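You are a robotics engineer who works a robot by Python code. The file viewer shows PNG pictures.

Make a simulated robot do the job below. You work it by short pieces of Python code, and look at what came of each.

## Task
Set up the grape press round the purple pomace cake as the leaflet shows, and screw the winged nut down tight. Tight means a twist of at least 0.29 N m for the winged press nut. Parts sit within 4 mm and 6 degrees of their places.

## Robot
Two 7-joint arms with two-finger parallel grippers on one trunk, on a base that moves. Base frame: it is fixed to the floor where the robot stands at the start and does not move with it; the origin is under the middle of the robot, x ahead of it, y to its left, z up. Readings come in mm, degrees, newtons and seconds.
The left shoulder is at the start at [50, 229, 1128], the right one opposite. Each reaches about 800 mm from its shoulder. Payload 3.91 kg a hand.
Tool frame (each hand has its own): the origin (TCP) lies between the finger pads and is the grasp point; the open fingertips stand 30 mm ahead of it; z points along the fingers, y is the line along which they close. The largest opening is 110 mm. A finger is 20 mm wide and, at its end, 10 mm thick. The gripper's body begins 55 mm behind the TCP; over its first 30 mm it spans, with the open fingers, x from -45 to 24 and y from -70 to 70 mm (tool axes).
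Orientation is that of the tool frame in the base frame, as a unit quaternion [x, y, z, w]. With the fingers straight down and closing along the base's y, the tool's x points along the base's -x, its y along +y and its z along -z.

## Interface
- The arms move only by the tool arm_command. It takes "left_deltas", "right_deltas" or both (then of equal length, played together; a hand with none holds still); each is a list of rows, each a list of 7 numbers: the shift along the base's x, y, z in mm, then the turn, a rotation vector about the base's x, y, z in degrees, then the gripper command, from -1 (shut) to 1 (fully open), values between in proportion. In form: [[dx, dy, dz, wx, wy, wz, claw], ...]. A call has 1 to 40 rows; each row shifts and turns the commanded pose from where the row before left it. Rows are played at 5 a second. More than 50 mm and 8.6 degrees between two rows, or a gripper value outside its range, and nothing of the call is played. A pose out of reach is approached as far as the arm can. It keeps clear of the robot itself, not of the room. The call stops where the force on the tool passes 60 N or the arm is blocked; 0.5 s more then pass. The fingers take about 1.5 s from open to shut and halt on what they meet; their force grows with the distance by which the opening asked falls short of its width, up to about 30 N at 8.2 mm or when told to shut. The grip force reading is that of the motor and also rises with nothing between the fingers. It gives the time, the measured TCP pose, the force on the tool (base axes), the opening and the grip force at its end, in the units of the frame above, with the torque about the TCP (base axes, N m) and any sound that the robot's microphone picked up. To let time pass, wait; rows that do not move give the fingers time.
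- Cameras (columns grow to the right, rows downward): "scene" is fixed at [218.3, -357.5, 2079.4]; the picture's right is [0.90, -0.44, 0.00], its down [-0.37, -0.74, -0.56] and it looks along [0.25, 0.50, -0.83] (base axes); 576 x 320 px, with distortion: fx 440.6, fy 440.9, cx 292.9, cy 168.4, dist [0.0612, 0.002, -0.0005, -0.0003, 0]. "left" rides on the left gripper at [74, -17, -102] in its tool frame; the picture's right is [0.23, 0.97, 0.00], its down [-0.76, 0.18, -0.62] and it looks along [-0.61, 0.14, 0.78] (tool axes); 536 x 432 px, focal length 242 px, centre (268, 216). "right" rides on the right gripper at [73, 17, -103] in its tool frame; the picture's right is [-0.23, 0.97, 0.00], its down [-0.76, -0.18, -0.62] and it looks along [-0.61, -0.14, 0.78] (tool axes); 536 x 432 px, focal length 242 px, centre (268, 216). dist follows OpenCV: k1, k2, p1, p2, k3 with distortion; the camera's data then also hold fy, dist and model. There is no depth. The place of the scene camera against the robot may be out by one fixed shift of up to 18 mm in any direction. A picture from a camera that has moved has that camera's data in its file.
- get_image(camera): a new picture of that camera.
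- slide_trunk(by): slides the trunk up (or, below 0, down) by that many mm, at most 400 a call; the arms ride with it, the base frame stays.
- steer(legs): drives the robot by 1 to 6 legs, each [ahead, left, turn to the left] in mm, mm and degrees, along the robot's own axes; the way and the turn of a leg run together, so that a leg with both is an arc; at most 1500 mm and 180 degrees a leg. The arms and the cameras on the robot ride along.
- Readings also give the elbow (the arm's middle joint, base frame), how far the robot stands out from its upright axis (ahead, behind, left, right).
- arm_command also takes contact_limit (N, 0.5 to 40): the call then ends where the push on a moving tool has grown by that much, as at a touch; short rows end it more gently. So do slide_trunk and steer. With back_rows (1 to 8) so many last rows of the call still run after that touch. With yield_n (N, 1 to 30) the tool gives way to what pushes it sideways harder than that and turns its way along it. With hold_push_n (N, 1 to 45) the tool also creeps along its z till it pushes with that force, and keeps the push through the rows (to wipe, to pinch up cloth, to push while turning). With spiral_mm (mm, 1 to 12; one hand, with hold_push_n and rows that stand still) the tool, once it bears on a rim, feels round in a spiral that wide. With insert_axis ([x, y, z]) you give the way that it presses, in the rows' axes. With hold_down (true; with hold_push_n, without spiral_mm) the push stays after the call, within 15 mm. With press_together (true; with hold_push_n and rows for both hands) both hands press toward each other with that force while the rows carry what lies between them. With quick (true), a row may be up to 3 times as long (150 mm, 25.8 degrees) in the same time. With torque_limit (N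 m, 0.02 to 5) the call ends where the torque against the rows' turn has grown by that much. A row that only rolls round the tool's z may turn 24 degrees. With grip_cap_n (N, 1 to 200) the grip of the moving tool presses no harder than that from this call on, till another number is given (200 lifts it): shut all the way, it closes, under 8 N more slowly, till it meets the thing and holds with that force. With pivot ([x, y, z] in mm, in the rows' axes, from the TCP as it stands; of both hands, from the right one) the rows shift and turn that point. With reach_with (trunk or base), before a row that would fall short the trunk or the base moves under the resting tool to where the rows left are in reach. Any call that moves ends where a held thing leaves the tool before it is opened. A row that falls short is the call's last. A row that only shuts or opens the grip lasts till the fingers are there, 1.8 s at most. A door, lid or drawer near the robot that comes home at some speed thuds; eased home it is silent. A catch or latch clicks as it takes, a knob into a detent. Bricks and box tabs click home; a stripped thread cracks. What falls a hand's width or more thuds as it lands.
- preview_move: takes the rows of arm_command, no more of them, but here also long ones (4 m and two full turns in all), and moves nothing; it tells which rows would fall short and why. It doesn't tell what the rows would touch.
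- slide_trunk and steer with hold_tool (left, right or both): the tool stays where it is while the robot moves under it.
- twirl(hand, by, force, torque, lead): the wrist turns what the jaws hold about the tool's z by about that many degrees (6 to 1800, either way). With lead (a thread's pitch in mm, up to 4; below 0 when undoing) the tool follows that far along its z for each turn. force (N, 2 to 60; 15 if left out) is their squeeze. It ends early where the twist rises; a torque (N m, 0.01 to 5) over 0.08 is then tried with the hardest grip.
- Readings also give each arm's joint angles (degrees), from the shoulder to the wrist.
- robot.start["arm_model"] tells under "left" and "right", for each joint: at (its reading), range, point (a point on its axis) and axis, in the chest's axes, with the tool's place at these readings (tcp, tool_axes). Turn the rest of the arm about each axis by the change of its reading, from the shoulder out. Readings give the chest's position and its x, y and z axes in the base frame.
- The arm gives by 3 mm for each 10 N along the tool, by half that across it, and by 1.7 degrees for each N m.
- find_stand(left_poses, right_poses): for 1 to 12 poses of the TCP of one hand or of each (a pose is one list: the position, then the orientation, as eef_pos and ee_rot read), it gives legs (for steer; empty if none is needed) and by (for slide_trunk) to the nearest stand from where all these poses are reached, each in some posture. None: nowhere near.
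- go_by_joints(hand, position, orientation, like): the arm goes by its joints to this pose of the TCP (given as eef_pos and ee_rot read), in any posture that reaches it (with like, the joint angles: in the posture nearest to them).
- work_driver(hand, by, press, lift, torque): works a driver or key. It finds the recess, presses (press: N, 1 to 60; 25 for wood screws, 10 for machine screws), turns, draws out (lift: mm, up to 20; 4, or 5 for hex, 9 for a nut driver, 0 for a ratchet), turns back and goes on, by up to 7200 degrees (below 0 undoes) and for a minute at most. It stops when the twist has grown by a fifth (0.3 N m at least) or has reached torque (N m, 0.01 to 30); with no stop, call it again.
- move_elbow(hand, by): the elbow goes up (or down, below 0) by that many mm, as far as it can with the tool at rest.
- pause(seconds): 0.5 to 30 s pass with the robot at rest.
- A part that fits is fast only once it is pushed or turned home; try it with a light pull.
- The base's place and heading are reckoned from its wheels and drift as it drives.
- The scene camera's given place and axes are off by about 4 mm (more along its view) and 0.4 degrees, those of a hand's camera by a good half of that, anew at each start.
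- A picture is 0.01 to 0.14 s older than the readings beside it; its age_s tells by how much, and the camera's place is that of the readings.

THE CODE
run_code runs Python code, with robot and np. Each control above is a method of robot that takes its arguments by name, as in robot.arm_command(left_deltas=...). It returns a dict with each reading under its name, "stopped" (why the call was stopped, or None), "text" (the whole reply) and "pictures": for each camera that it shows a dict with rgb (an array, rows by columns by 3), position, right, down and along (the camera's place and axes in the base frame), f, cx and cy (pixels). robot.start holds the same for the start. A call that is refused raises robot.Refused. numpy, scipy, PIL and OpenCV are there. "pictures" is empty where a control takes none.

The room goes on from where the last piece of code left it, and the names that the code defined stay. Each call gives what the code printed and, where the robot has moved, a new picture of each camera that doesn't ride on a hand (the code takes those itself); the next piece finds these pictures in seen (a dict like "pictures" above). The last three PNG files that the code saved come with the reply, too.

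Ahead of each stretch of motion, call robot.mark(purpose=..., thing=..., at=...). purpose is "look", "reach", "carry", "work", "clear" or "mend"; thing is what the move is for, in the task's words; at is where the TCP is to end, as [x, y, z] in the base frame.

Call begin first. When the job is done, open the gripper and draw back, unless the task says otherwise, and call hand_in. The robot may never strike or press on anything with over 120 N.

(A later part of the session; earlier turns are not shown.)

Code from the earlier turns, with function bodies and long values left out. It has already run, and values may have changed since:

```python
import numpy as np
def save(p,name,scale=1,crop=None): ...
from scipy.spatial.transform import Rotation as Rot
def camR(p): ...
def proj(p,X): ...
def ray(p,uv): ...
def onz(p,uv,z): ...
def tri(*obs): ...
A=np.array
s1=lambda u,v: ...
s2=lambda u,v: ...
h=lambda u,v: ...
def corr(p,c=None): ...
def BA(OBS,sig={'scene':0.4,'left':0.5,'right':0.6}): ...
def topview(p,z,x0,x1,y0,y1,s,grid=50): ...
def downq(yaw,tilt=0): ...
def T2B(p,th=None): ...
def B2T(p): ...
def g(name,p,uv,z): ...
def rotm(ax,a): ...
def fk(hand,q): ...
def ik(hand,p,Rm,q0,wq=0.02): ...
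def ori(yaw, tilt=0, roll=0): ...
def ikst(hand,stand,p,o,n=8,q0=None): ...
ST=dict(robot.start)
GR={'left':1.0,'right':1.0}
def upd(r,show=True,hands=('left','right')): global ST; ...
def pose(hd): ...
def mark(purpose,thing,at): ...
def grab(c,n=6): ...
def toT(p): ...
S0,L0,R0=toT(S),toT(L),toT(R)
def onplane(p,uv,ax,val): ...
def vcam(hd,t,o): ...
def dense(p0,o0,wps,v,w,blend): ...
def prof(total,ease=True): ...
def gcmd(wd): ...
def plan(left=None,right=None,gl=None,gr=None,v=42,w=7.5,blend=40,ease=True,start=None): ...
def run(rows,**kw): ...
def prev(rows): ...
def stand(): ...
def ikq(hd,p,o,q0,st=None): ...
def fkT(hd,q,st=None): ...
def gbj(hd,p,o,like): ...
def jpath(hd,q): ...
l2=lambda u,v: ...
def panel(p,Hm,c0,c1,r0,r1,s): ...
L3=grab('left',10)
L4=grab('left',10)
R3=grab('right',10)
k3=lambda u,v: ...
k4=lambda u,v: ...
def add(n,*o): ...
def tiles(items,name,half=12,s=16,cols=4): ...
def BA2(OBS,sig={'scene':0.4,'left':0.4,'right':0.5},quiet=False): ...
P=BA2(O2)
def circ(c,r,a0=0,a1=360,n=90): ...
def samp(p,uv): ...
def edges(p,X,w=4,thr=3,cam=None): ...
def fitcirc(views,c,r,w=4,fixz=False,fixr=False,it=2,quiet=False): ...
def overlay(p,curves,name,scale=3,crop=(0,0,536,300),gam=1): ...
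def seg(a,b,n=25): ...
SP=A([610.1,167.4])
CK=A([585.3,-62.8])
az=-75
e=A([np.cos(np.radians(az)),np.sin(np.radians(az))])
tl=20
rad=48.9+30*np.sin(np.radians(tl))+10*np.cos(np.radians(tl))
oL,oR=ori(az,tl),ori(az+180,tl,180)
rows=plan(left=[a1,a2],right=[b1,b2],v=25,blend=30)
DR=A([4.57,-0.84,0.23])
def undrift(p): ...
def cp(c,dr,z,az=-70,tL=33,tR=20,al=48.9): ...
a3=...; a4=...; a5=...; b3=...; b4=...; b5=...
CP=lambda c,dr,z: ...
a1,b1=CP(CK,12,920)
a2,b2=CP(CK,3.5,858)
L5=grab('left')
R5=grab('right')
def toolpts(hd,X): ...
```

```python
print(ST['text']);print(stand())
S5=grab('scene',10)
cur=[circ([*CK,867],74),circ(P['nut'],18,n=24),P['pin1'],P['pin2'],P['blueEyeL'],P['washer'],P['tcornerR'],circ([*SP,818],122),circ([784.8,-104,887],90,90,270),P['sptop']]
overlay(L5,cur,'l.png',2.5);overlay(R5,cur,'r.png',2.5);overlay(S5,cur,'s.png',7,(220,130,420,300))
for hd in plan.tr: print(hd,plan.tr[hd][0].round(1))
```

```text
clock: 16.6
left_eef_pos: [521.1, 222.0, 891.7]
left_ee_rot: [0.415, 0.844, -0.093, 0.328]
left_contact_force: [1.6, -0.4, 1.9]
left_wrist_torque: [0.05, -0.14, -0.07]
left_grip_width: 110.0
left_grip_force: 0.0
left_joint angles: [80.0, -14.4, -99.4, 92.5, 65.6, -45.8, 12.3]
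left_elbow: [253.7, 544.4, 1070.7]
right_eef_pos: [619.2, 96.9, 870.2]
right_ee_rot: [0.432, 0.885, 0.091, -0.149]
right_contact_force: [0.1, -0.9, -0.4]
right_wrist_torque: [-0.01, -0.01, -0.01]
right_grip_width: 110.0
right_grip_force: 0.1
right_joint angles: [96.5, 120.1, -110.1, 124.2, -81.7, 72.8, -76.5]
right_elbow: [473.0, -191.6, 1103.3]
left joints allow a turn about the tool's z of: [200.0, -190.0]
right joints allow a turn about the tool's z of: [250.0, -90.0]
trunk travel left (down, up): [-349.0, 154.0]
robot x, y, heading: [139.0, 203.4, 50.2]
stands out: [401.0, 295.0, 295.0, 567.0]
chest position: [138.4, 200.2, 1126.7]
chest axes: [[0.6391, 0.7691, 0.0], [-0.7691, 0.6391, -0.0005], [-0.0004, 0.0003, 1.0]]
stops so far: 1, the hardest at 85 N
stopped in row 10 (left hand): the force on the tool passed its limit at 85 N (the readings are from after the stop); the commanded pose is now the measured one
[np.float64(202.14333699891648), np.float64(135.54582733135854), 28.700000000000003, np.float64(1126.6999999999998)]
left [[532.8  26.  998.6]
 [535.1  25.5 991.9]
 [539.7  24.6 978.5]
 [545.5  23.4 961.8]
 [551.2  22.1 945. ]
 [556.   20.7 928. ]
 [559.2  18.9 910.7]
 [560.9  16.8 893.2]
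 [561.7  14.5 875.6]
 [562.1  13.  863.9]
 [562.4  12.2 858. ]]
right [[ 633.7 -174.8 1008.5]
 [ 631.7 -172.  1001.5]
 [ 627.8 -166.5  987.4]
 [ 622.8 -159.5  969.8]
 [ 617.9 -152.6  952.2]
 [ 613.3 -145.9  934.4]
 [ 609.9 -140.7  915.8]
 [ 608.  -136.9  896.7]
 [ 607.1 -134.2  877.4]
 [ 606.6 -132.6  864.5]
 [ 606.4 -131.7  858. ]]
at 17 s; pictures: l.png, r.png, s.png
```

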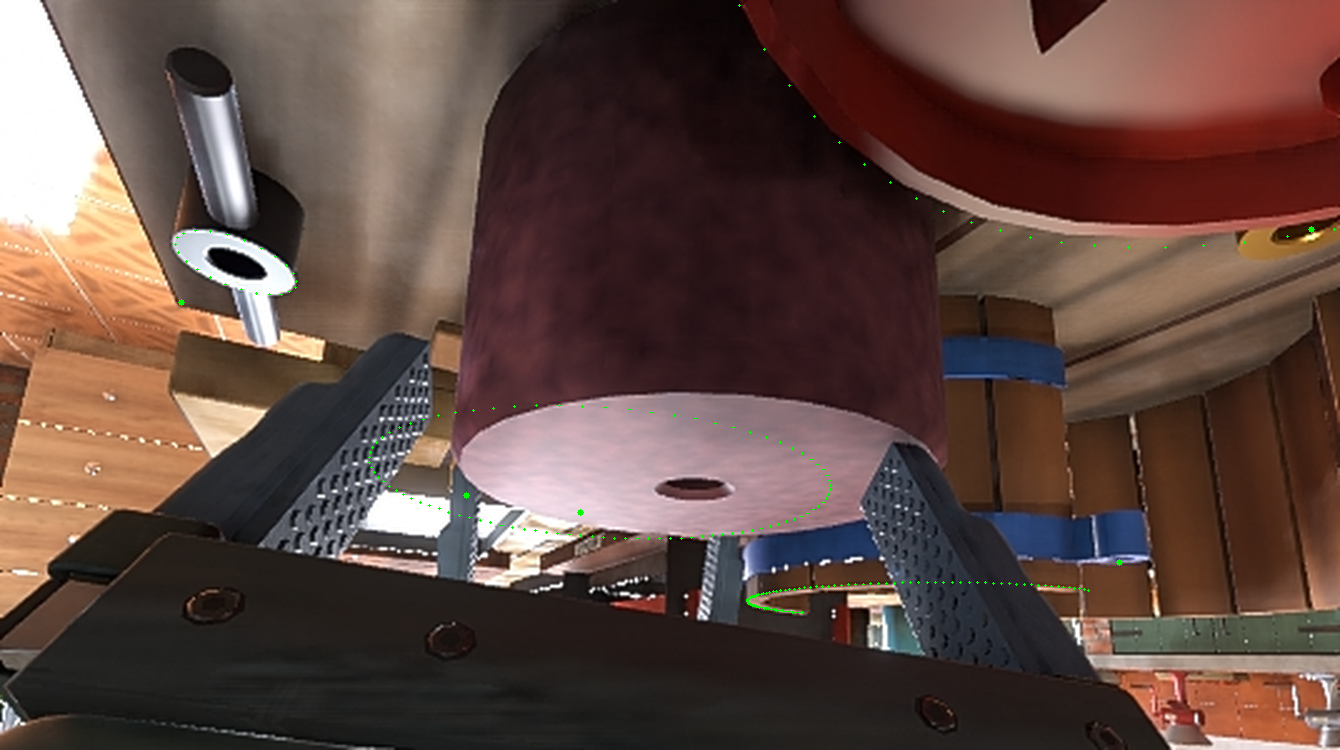

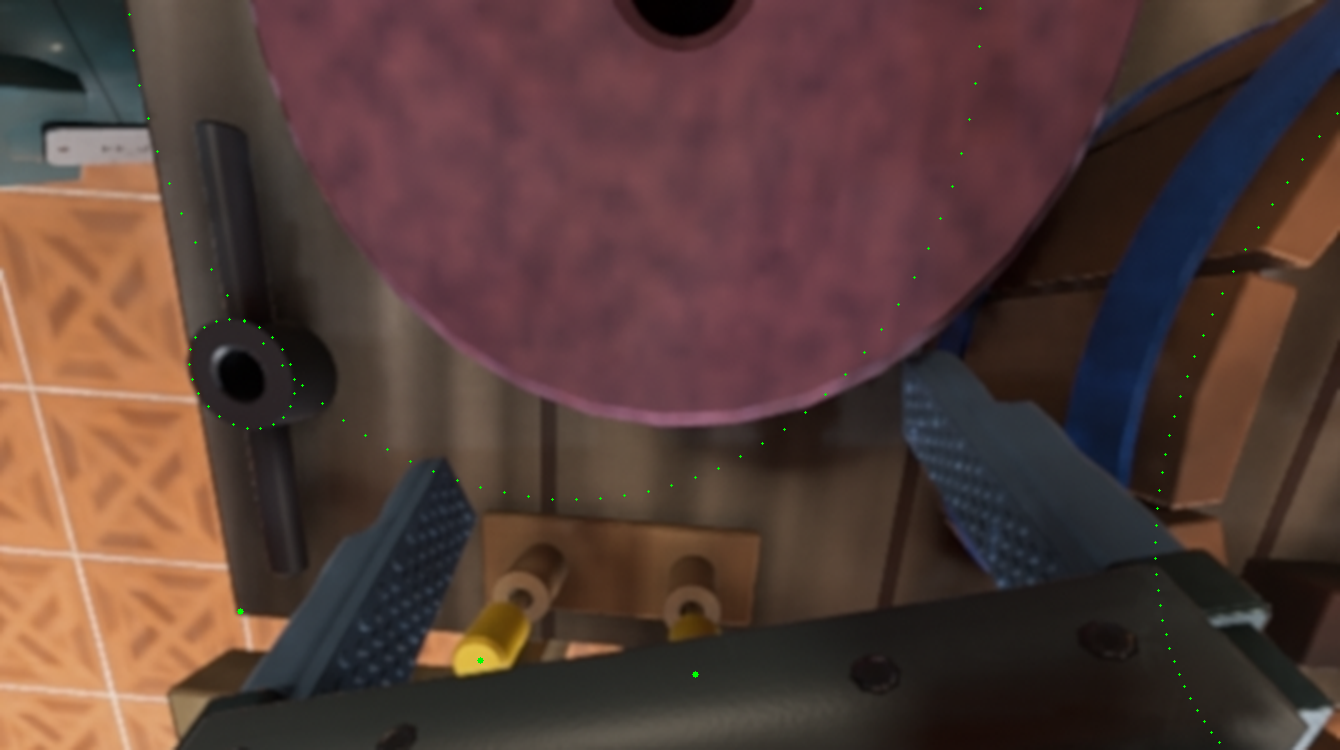

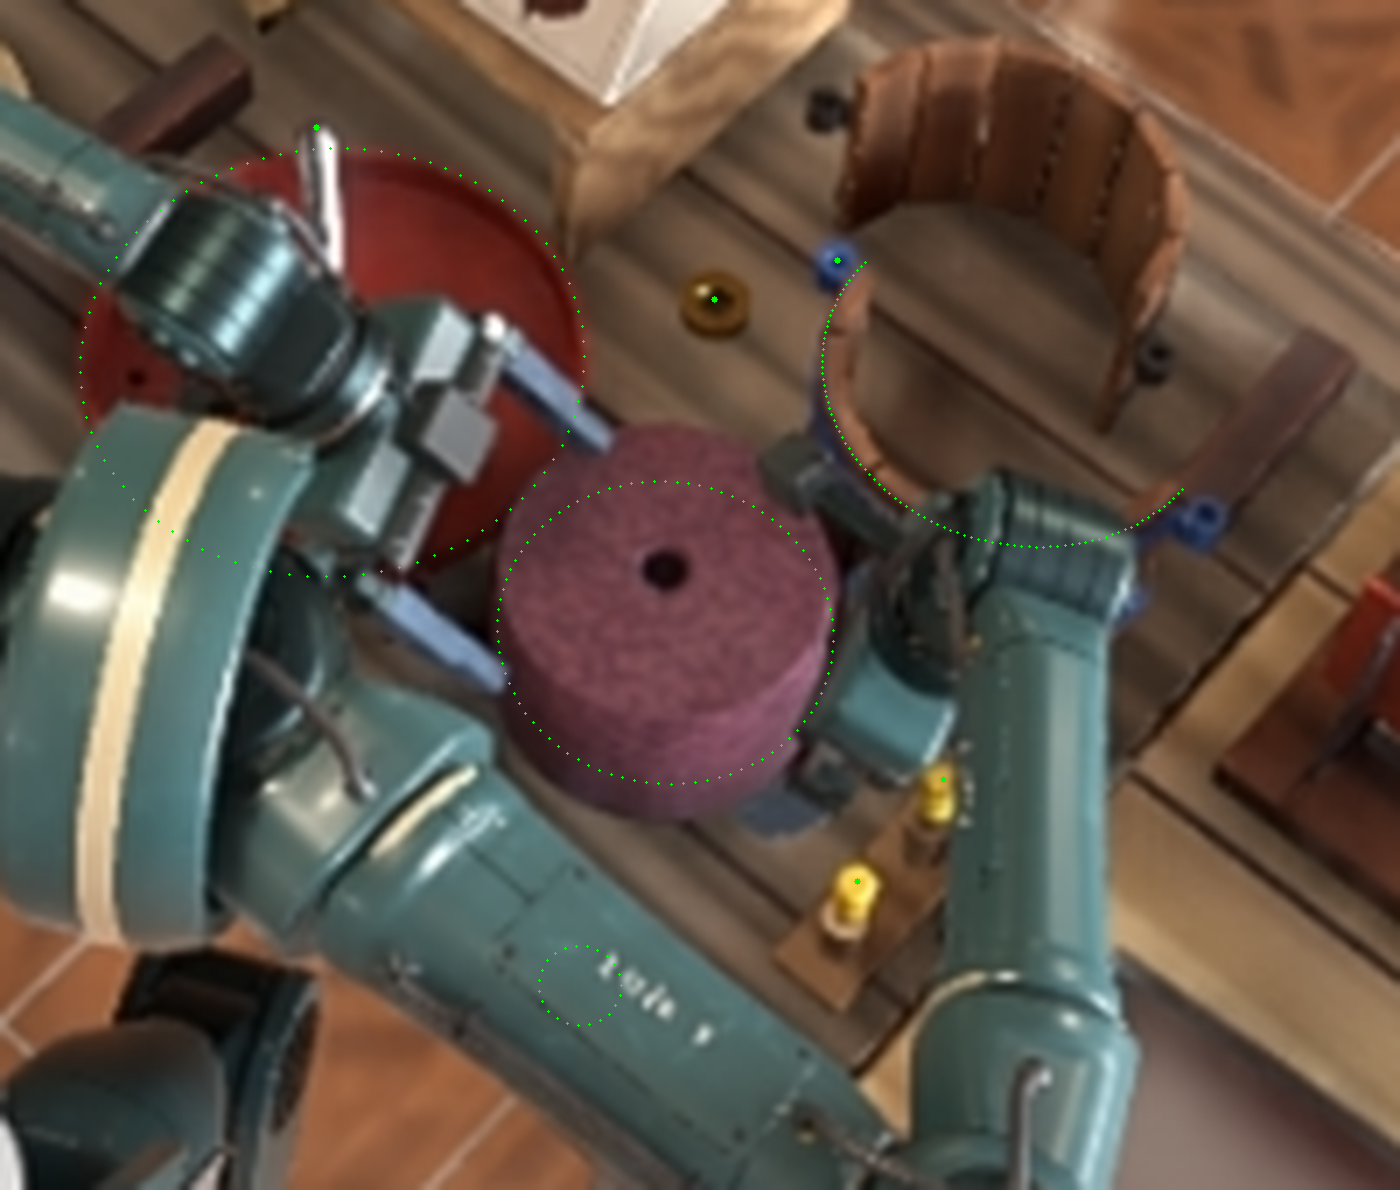

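```python
c0=onz(corr(L5),A([695,488])/2.5,867.2);print(c0,onz(corr(S5),(220+665/7,130+568/7),867.2))
for p in(L5,R5): fitcirc([(p,0,360)],c0,74,fixz=True,w=6)
ck=fitcirc([(L5,0,360),(R5,170,370)],c0,74,w=6)
def box(x0,x1,y0,y1,z0,z1,st=4):
    out=[]
    for a in(0,1):
        for b in(0,1):
            out+=[seg([x0,(y0,y1)[a],(z0,z1)[b]],[x1,(y0,y1)[a],(z0,z1)[b]],int(abs(x1-x0)/st)+2),seg([(x0,x1)[a],y0,(z0,z1)[b]],[(x0,x1)[a],y1,(z0,z1)[b]],int(abs(y1-y0)/st)+2),seg([(x0,x1)[a],(y0,y1)[b],z0],[(x0,x1)[a],(y0,y1)[b],z1],int(abs(z1-z0)/st)+2)]
    return np.vstack(out)
def handpts(hd,wd=110):
    y=wd/2; sg=1 if hd=='left' else -1
    return {'fing':np.vstack([box(-10,10,y,y+10,0,30),box(-10,10,-y,-y-10,0,30),box(-10,10,y,y+15,-55,0),box(-10,10,-y,-y-15,-55,0)]),
     'body':np.vstack([box(-24,24,-60,60,-110,-60),box(-45,24,-16,16,-85,-55),box(-12,12,-max(y+15,60),max(y+15,60),-75,-55)]),
     'wrist':np.vstack([circ([0,0,z],r,n=30) for z,r in((-115,33),(-135,33),(-160,42),(-190,50),(-225,40))]),
     'cam':box(58,100,-17*sg-22,-17*sg+22,-130,-88)}
cur=[toolpts(hd,X) for hd in('left','right') for X in handpts(hd).values()]
overlay(S5,cur,'s.png',9,(225,140,395,260))
```

```text
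[604.88 -37.28 867.2 ] [607.82 -43.35 867.2 ]
circle [605.73 -39.9  867.2   72.6 ] n 71 med 0.46
circle [597.73 -48.3  867.2   63.88] n 16 med 0.18
circle [607.17 -42.53 866.35  73.8 ] n 90 med 0.38
at 17 s; pictures: s.png
```

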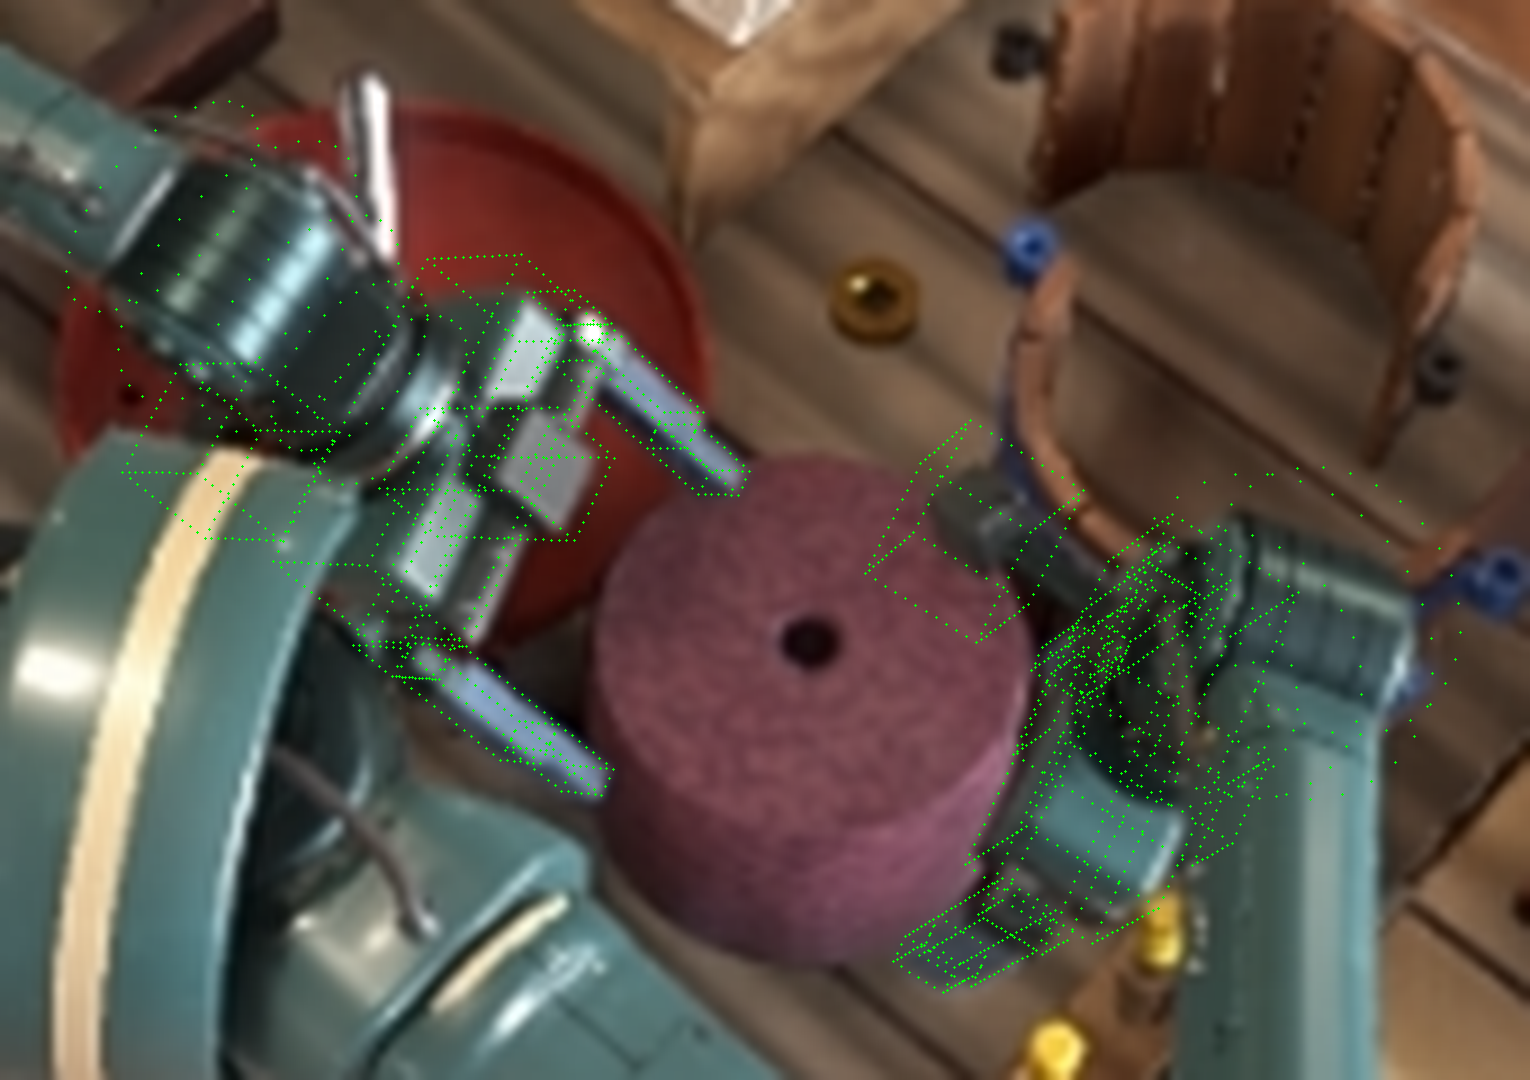

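```python
for p,a0,a1 in((R5,185,360),(L5,0,360),(S5,-60,90)): fitcirc([(p,a0,a1)],[607.2,-42.5,866.8],74,fixz=True,fixr=True,w=5 if p is not S5 else 2)
CK=A([607.2,-42.5]); BC=A([784.8,-104])
def handpts(hd,wd=110):
    y=wd/2; sg=1 if hd=='left' else -1
    return {'fing':np.vstack([box(-10,10,y,y+10,0,30),box(-10,10,-y,-y-10,0,30),box(-10,10,y,y+15,-55,0),box(-10,10,-y,-y-15,-55,0)]),
     'body':np.vstack([box(-26,24,-57,57,-105,-58),box(-45,24,-16,16,-85,-55),box(-12,12,-max(y+15,57),max(y+15,57),-75,-55)]),
     'wrist':np.vstack([circ([0,0,z],r,n=30) for z,r in((-115,33),(-135,38),(-160,40),(-175,44),(-190,45),(-205,44),(-225,35))]),
     'cam':box(60,98,-17*sg-17,-17*sg+17,-130,-90)}
def dcyl(X,c,r,zt,rin=None,a0=None,a1=None):
    d=X[:,:2]-c; rr=np.linalg.norm(d,axis=1); dr=rr-r
    if rin is not None: dr=np.maximum(dr,rin-rr)
    dz=X[:,2]-zt; out=np.hypot(np.maximum(dr,0),np.maximum(dz,0))+np.minimum(np.maximum(dr,dz),0)
    if a0 is not None: out=np.where((np.degrees(np.arctan2(d[:,1],d[:,0]))-a0)%360<=a1-a0,out,999)
    return out.min()
def dbox(X,lo,hi):
    d=np.maximum(A(lo)-X,X-A(hi)); return (np.linalg.norm(np.maximum(d,0),axis=1)+np.minimum(d.max(1),0)).min()
OBST={'spindle':lambda X:dcyl(X,SP,8,1003),'tray':lambda X:dcyl(X,SP,122,818),'blue':lambda X:dcyl(X,BC,93,887,80,85,275),
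 'pins':lambda X:min(dcyl(X,P['pin1'][:2],9,842),dcyl(X,P['pin2'][:2],9,842))}
def clear(hd,t,o,wd=110,obst=None,lim=40):
    out={}
    for n,X in handpts(hd,wd).items():
        Y=A(t,float)+o.apply(X)
        for k,f in (obst or OBST).items():
            d=f(Y)
            if d<lim: out[n+'-'+k]=round(float(d))
    return out
for az_ in(-70,-74,-78):
  for wd in(76,90):
    al=np.sqrt(74**2-(wd/2+.5)**2)
    for tL in(25,32):
        a,b=cp(CK,6,864,az_,tL,15,al); a0,_=cp(CK,-3,864,az_,tL,15,al)
        print(az_,wd,tL,clear('left',*a,wd),clear('right',*b,wd),ikq('left',*a0,ST['left_joint angles'])[:2])
```

```text
circle [608.07 -43.06 866.8   74.  ] n 33 med 0.31
circle [607.02 -41.4  866.8   74.  ] n 70 med 0.76
circle [608.32 -43.22 866.8   74.  ] n 30 med 0.93
-70 76 25 {'fing-tray': 15, 'body-spindle': 35, 'wrist-spindle': 32} {'fing-blue': 1, 'body-blue': 26} (array([ 80., -20., -98.,  80.,  80., -59.,   2.]), np.float64(0.0))
-70 76 32 {'fing-tray': 15, 'body-spindle': 24, 'wrist-spindle': 24} {'fing-blue': 1, 'body-blue': 26} (array([ 78., -15., -99.,  85.,  77., -52.,   3.]), np.float64(0.0))
-70 90 25 {'fing-tray': 15, 'body-spindle': 39, 'wrist-spindle': 34} {'fing-blue': -4, 'body-blue': 26} (array([ 73., -20., -93.,  79.,  74., -65.,   0.]), np.float64(0.1))
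-70 90 32 {'fing-tray': 15, 'body-spindle': 28, 'wrist-spindle': 25} {'fing-blue': -4, 'body-blue': 26} (array([ 78., -16., -99.,  83.,  77., -52.,   3.]), np.float64(0.0))
-74 76 25 {'fing-tray': 15, 'body-spindle': 36, 'wrist-spindle': 22} {'fing-blue': 8, 'body-blue': 27} (array([ 79., -20., -97.,  77.,  82., -60.,  -5.]), np.float64(0.0))
-74 76 32 {'fing-tray': 15, 'body-spindle': 24, 'wrist-spindle': 11} {'fing-blue': 8, 'body-blue': 27} (array([ 77., -15., -97.,  82.,  81., -53.,  -5.]), np.float64(0.0))
-74 90 25 {'fing-tray': 15, 'wrist-spindle': 24} {'fing-blue': 1, 'body-blue': 27} (array([ 71., -20., -90.,  77.,  74., -67.,  -7.]), np.float64(0.7))
-74 90 32 {'fing-tray': 15, 'body-spindle': 28, 'wrist-spindle': 13} {'fing-blue': 1, 'body-blue': 27} (array([ 77., -16., -97.,  81.,  81., -53.,  -5.]), np.float64(0.0))
-78 76 25 {'fing-tray': 15, 'body-spindle': 40, 'wrist-spindle': 13, 'cam-spindle': 38} {'fing-blue': 15, 'body-blue': 30} (array([ 77., -20., -95.,  75.,  84., -62., -12.]), np.float64(0.0))
-78 76 32 {'fing-tray': 15, 'body-spindle': 27, 'wrist-spindle': 0, 'cam-spindle': 38} {'fing-blue': 15, 'body-blue': 30} (array([ 76., -16., -96.,  79.,  84., -55., -14.]), np.float64(0.0))
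-78 90 25 {'fing-tray': 15, 'wrist-spindle': 16, 'cam-spindle': 38} {'fing-blue': 8, 'body-blue': 28} (array([ 71., -20., -90.,  75.,  77., -67., -13.]), np.float64(2.6))
-78 90 32 {'fing-tray': 15, 'body-spindle': 32, 'wrist-spindle': 2, 'cam-spindle': 38} {'fing-blue': 8, 'body-blue': 28} (array([ 75., -17., -95.,  78.,  84., -55., -14.]), np.float64(0.0))
at 17 s; pictures: none, as the robot has not moved
```

```python
CK=A([607.7,-42.6]); WD=72; al=np.sqrt(74**2-(WD/2+.5)**2)
CP=lambda c,dr,z:cp(c,dr,z,-76,26,15,al)
a1,b1=CP(CK,10,900); a2,b2=CP(CK,5,863)
rows=plan(left=[a1,a2],right=[([619,-146,868],b1[1]),b2],gl=WD,gr=WD,v=8,w=2.5,blend=10)
n=len(rows['left_deltas'])
for i in range(n):
    rows['left_deltas'][i][6]=gcmd(110 if i<3 else WD); rows['right_deltas'][i][6]=gcmd(110 if i<2 else WD)
prev(rows)
mark('mend','purple pomace cake',b2[0])
run(rows,contact_limit=8); print(A(a2[0]),A(b2[0]))
L6=grab('left');R6=grab('right')
for hd,x in(('left',-9.4),('right',10.2)):
    y=ST[hd+'_grip_width']/2+.5;c=toolpts(hd,[[x,-y,29.7],[x,y,29.7]]); print(hd,c,np.linalg.norm(c[:,:2]-CK,axis=1)-74)
overlay(L6,[circ([*CK,867],74),circ([*CK,757],74)],'l.png',2);overlay(R6,[circ([*CK,867],74),circ([*CK,867],12.5)],'r.png',2)
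```

```text
13 rows; every row is in reach
stopped: None | t 20.1
  left p [584.79  47.48 861.6 ] z [ 0.089 -0.428 -0.899] xaz 104.6 F [ 0.2 -0.3 -0.2] T [-0.01  0.03  0.01] w 71.9 gf 0.0 
     q [80.2, -17.6, -99.1, 78.4, 87.0, -56.7, -8.9] elb [ 439.  396. 1077.]
  right p [ 628.6 -126.7  864.7] z [-0.065  0.243 -0.968] xaz 103.8 F [-0.7  0.3  0.4] T [ 0.01 -0.03  0.  ] w 71.9 gf 0.0 
     q [94.4, 113.3, -109.8, 123.6, -86.4, 72.1, -67.1] elb [ 406. -350. 1112.]
  >> ["left joints allow a turn about the tool's z of: [160.0, -180.0]", "right joints allow a turn about the tool's z of: [240.0, -100.0]", 'stops so far: 1, the hardest at 85 N']
[585.56  46.19 863.  ] [ 628.7  -126.82  863.  ]
left [[554.22  17.73 839.7 ]
 [624.92  35.44 838.28]] [6.62 5.92]
right [[ 588.92 -118.65  838.71]
 [ 659.68 -101.12  838.34]] [4.33 4.28]
at 20 s; pictures: scene, l.png, r.png
```

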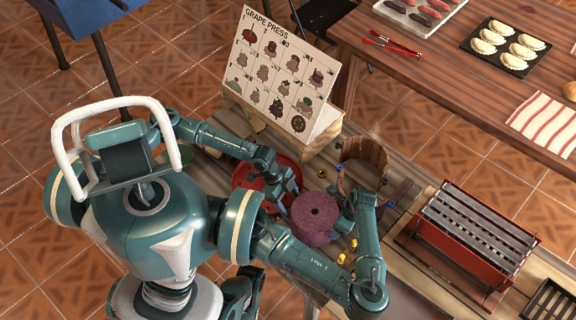

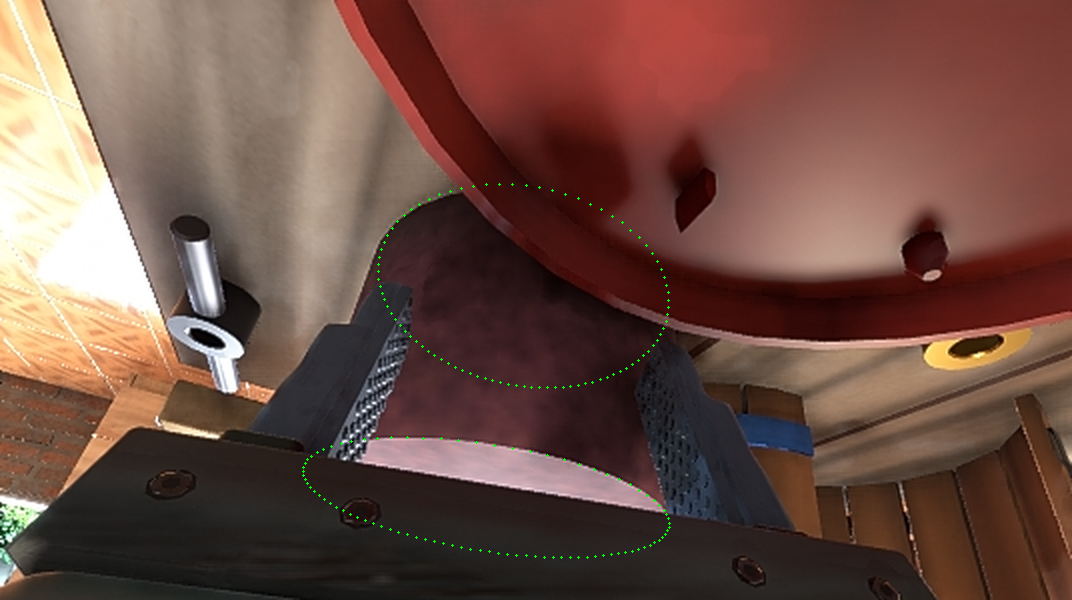

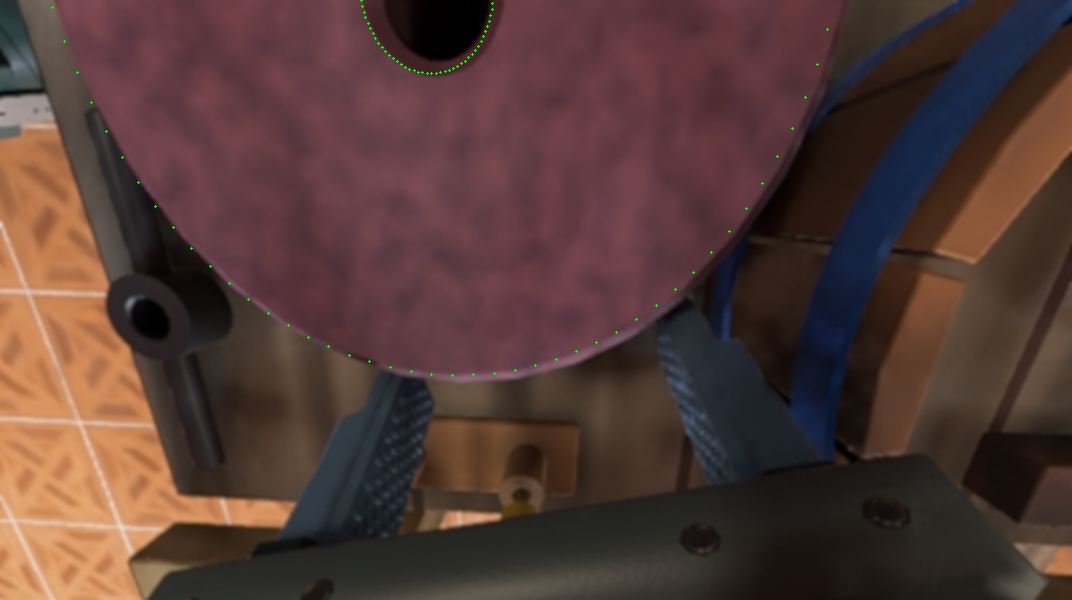

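```python
def both(d,n=None,v=25):
    d=A(d,float)
    fr=np.linspace(0,1,n+1) if n else prof(np.linalg.norm(d)/v)
    return {hd+'_deltas':[[*map(float,T2B(d*(fr[i+1]-fr[i]))),0,0,0,GR[hd]] for i in range(len(fr)-1)] for hd in('left','right')}
def piv(): return [float(x) for x in T2B((pose('left')[0]-pose('right')[0])/2+[0,0,-24])]
mark('reach','purple pomace cake',CP(CK,2,863)[1][0])
r=run(both([0,0,0],4),hold_push_n=20,press_together=True,pivot=piv())
R7=grab('right')
for hd,x in(('left',-9.4),('right',10.2)):
    y=ST[hd+'_grip_width']/2+.5;c=toolpts(hd,[[x,-y,29.7],[x,y,29.7]]); print(hd,c,np.linalg.norm(c[:,:2]-CK,axis=1)-74)
overlay(R7,[circ([*CK,867],74),circ([*CK,867],12.5)],'r.png',2)
```

```text
stopped: None | t 21.1
  left p [586.69  42.75 860.8 ] z [ 0.083 -0.406 -0.91 ] xaz 104.4 F [-6.5 17.   1.3] T [ 0.38  0.16 -0.26] w 73.2 gf 3.9 
     q [80.1, -19.5, -99.1, 75.9, 87.6, -58.3, -9.9] elb [ 439.  388. 1074.]
  right p [ 628.57 -123.25  864.8 ] z [-0.058  0.221 -0.974] xaz 103.5 F [  4.2 -20.    1.8] T [-0.48 -0.19 -0.02] w 71.9 gf 0.0 
     q [93.9, 112.6, -109.4, 124.8, -88.2, 72.2, -64.3] elb [ 412. -348. 1114.]
  >> ["left joints allow a turn about the tool's z of: [160.0, -180.0]", "right joints allow a turn about the tool's z of: [230.0, -100.0]", 'stops so far: 1, the hardest at 85 N']
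left [[555.3   13.48 838.34]
 [627.3   31.34 836.98]] [2.75 2.5 ]
right [[ 589.09 -115.6   838.38]
 [ 659.95  -98.46  838.05]] [1.33 2.49]
at 21 s; pictures: scene, r.png
```

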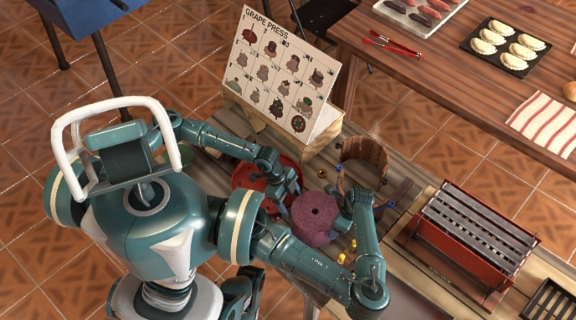

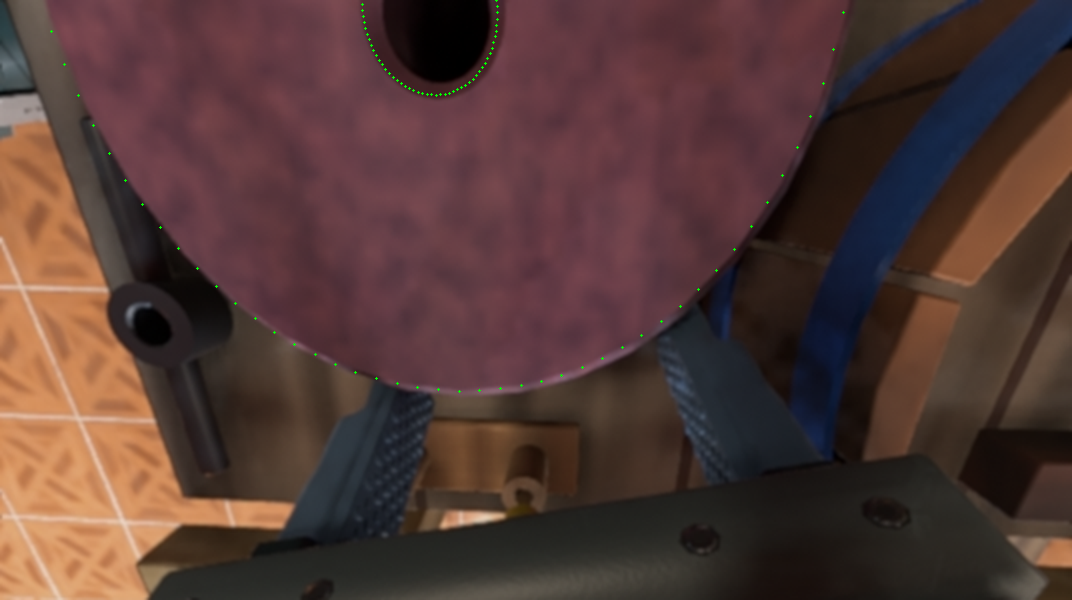

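```python
def carry(offs,v=22,blend=40):
    (pl,ol),(pr,orr)=pose('left'),pose('right')
    return plan(left=[(pl+d,ol) for d in offs],right=[(pr+d,orr) for d in offs],v=v,blend=blend)
rows=carry([[-8,2,70],[-20,25,265],[2,210,265]]); prev(rows)
for t,o in zip(*plan.tr['left']): print(t.round(),clear('left',t,o,73))
mark('carry','purple pomace cake',pose('right')[0]+[2,210,46])
r=run(both([-4,1,35],v=12),hold_push_n=22,press_together=True,pivot=piv())
R8=grab('right');L8=grab('left');save(R8,'r.png',2,(0,0,536,300));save(L8,'l.png',2,(0,0,536,300))
```

```text
22 rows; every row is in reach
[587.  43. 861.] {'fing-tray': 11, 'wrist-spindle': 16}
[586.  43. 869.] {'fing-tray': 19, 'wrist-spindle': 21}
[584.  43. 887.] {'fing-tray': 36, 'wrist-spindle': 31}
[581.  44. 908.] {'body-spindle': 39, 'wrist-spindle': 39}
[579.  46. 930.] {'body-spindle': 39}
[578.  47. 952.] {}
[576.  50. 973.] {}
[575.  52. 995.] {}
[ 573.   55. 1017.] {}
[ 572.   57. 1038.] {}
[ 571.   60. 1060.] {}
[ 569.   63. 1081.] {}
[ 568.   67. 1103.] {}
[ 569.   81. 1119.] {}
[ 571.  101. 1126.] {}
[ 573.  123. 1126.] {}
[ 576.  145. 1126.] {}
[ 578.  166. 1126.] {}
[ 581.  188. 1126.] {}
[ 584.  209. 1126.] {}
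[ 586.  231. 1126.] {}
[ 588.  246. 1126.] {}
[ 589.  253. 1126.] {}
stopped: None | t 22.6
  left p [584.5   36.09 897.1 ] z [ 0.089 -0.425 -0.901] xaz 104.6 F [-0.8 -0.6 -0.5] T [-0.02  0.03  0.  ] w 72.2 gf 0.1 
     q [83.0, -19.4, -95.4, 78.4, 88.4, -60.3, -7.3] elb [ 442.  388. 1090.]
  right p [ 621.1  -111.38  898.4 ] z [-0.066  0.235 -0.97 ] xaz 103.8 F [-0.4 -0.2 -0.3] T [0. 0. 0.] w 71.9 gf 0.0 
     q [94.6, 114.0, -103.1, 128.2, -84.2, 77.7, -62.4] elb [ 403. -349. 1114.]
  >> ["left joints allow a turn about the tool's z of: [160.0, -180.0]", "right joints allow a turn about the tool's z of: [230.0, -110.0]", 'stops so far: 1, the hardest at 85 N']
at 23 s; pictures: scene, r.png, l.png
```

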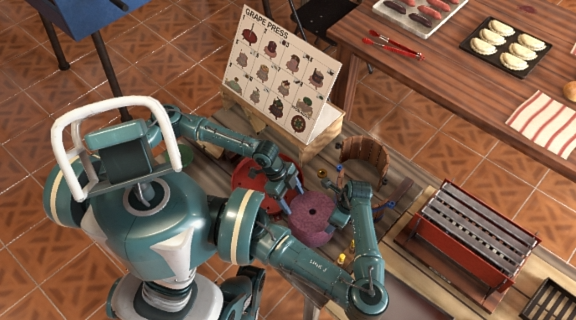

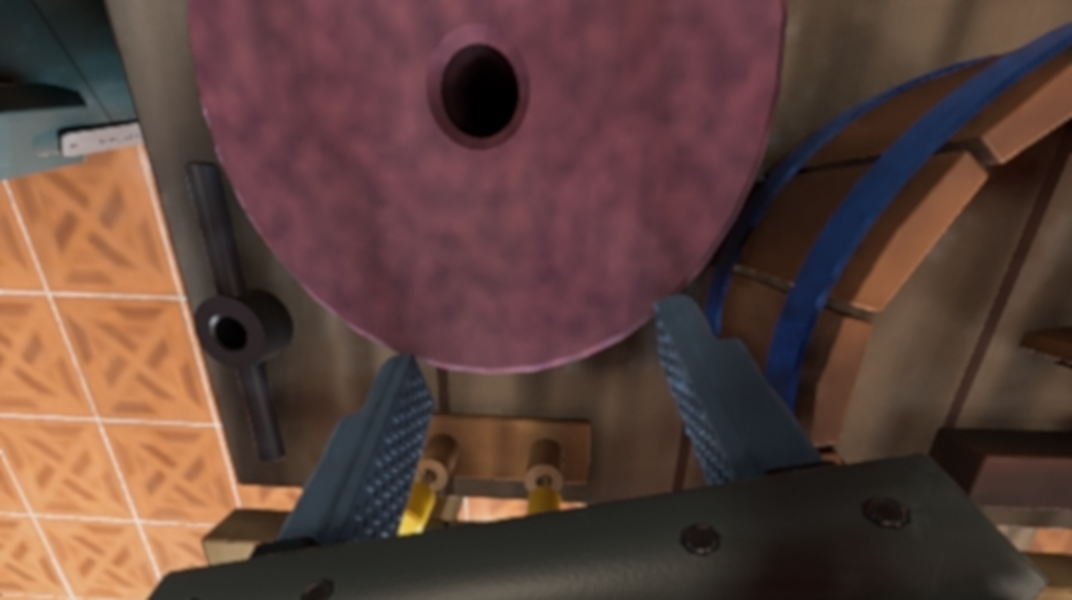

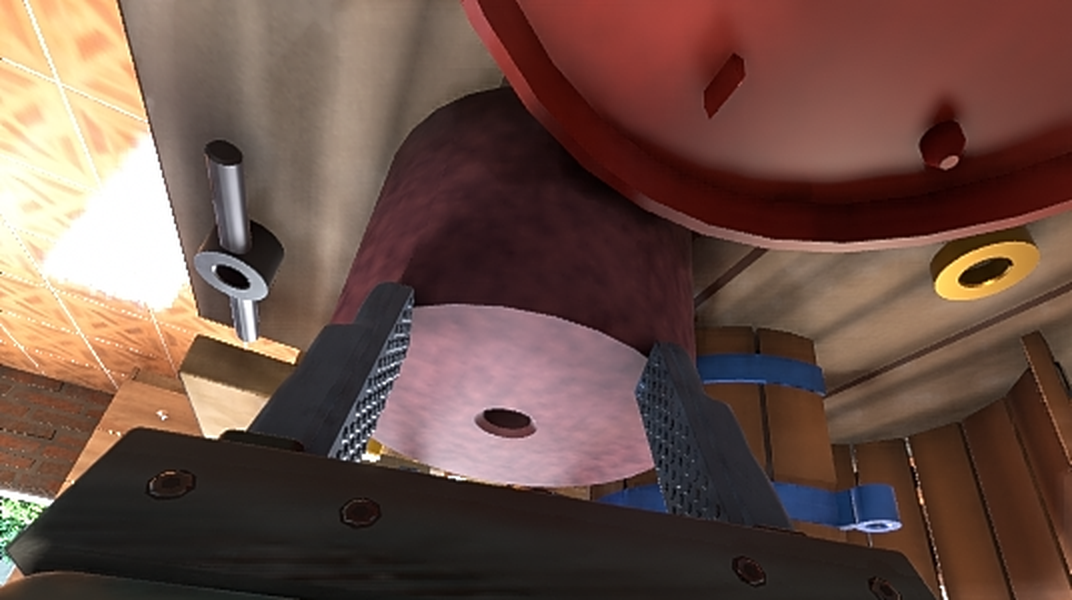

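```python
print(tri((corr(L8),h(507,424)),(corr(R8),h(478,89))))
for p,a0,a1 in((R8,190,370),(L8,0,360)): fitcirc([(p,a0,a1)],[*CK,866.8],74,fixz=True,fixr=True,w=9)
ck=fitcirc([(R8,190,370),(L8,0,360)],[606,-42,866.8],74,w=9)
hc=fitcirc([(R8,0,360),(L8,0,360)],ck[:3],12.5,w=3)
overlay(R8,[circ(ck[:3],ck[3]),circ(ck[:3]-[0,0,3],77),circ(hc[:3],hc[3],n=30)],'r.png',3)
overlay(L8,[circ(ck[:3],ck[3]),circ(ck[:3]-[0,0,3],77),circ(ck[:3]-[0,0,107],77)],'l.png',3)
```

```text
(array([602.91, -36.7 , 866.78]), [array([0.6, 0. ]), array([-0.9,  0.4])])
circle [604.06 -39.33 866.8   74.  ] n 36 med 0.4
circle [602.17 -40.96 866.8   74.  ] n 54 med 0.95
circle [602.9  -38.85 866.36  74.52] n 93 med 0.44
circle [602.51 -38.56 866.36  12.87] n 138 med 0.5
at 23 s; pictures: r.png, l.png
```

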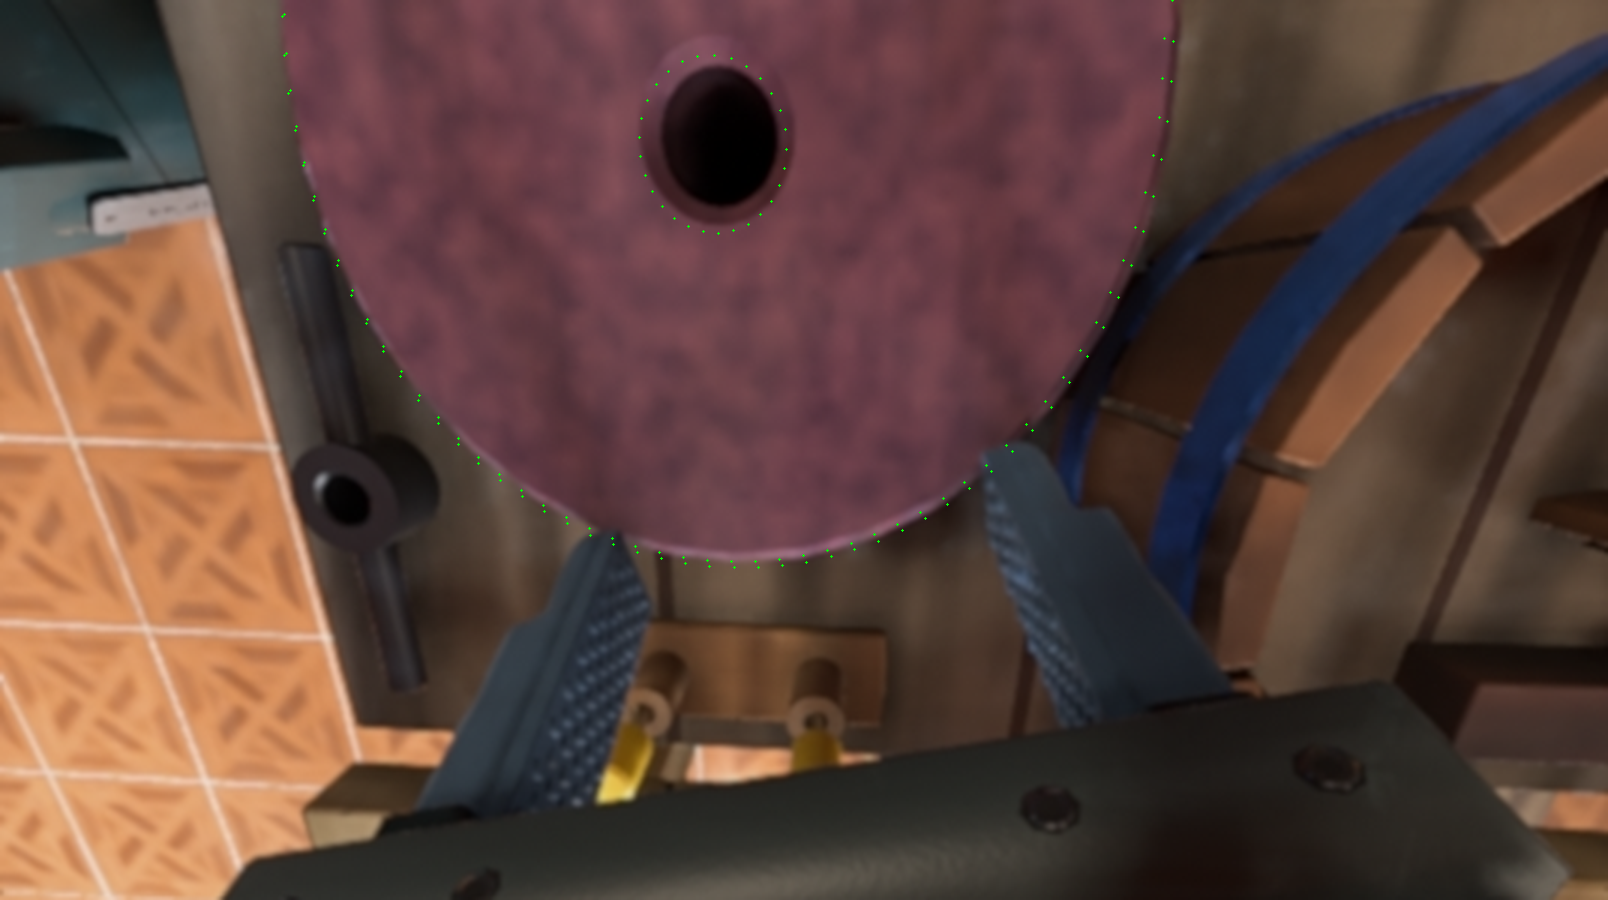

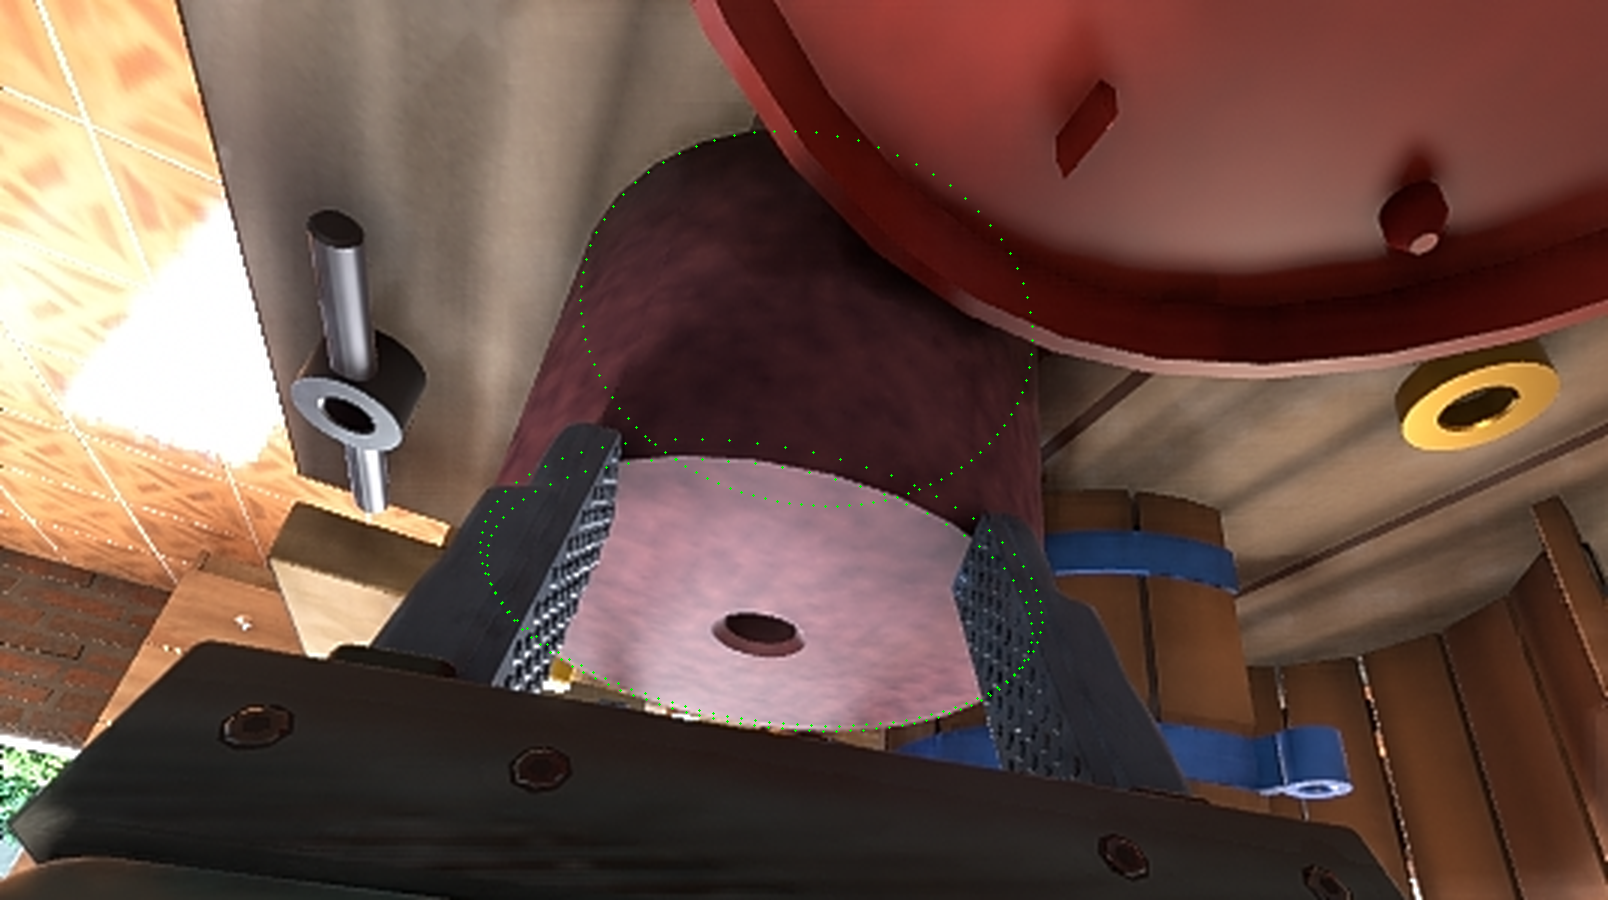

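```python
CK=A([603.0,-37.8]); WD=80; al=np.sqrt(77**2-(WD/2+.5)**2)
CP=lambda c,dr,z:cp(c,dr,z,-76,27,17,al)
a1,b1=CP(CK,6,899); a2,b2=CP(CK,3.5,859)
print(clear('left',*a2,WD),clear('right',*b2,WD),clear('right',*b1,WD))
rows=plan(left=[a1,a2],right=[b1,b2],gl=WD,gr=WD,v=6,w=2.5,blend=3)
mark('mend','purple pomace cake',b2[0])
r=run(rows,contact_limit=8)
if r['stopped'] is None:
    z=both([0,0,0],6); u=both([0,0,8],4); z2=both([0,0,0],2)
    mark('carry','purple pomace cake',pose('right')[0]+[7,205,46])
    r=run({k:z[k]+u[k]+z2[k] for k in z},hold_push_n=40,press_together=True,pivot=piv())
R9=grab('right',2);L9=grab('left',2)
overlay(L9,[circ([*CK,867],74),circ([*CK,760],77)],'l.png',2);overlay(R9,[circ([*CK,867],74),circ([*CK,867],12.5)],'r.png',2)
```

```text
{'fing-tray': 10, 'body-spindle': 29, 'wrist-spindle': 12} {'fing-blue': 12, 'body-blue': 23} {'fing-blue': 16}
stopped: None | t 25.6
  left p [580.55  49.26 859.5 ] z [ 0.102 -0.443 -0.89 ] xaz 104.3 F [-0.2  0.7  0.4] T [ 0.01 -0.02 -0.03] w 79.6 gf 0.0 
     q [78.8, -16.1, -98.7, 80.7, 84.1, -56.1, -7.7] elb [ 439.  404. 1067.]
  right p [ 624.69 -124.62  857.9 ] z [-0.072  0.295 -0.953] xaz 104.0 F [-0.1 -0.2  0.2] T [-0.01 -0.02  0.  ] w 79.8 gf 0.0 
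     q [92.3, 114.2, -109.8, 123.1, -83.6, 68.8, -70.1] elb [ 401. -347. 1117.]
  >> ["left joints allow a turn about the tool's z of: [160.0, -180.0]", "right joints allow a turn about the tool's z of: [240.0, -100.0]", 'stops so far: 1, the hardest at 85 N']
stopped: None | t 28.2
  left p [585.51  44.4  859.6 ] z [ 0.091 -0.379 -0.921] xaz 102.8 F [-13.5  38.5  -7.8] T [ 1.09  0.18 -0.7 ] w 82.5 gf 7.8 
     q [79.7, -19.6, -98.4, 76.7, 85.1, -60.3, -9.4] elb [ 441.  388. 1075.]
  right p [ 624.3 -117.7  864.4] z [-0.056  0.24  -0.969] xaz 103.4 F [ 12.5 -38.2  -8.8] T [-1.16 -0.25  0.05] w 80.8 gf 2.5 
     q [91.1, 112.7, -107.7, 125.9, -87.2, 70.0, -63.9] elb [ 407. -349. 1119.]
  >> ["left joints allow a turn about the tool's z of: [160.0, -180.0]", "right joints allow a turn about the tool's z of: [230.0, -100.0]", 'stops so far: 1, the hardest at 85 N']
at 28 s; pictures: scene, l.png, r.png
```

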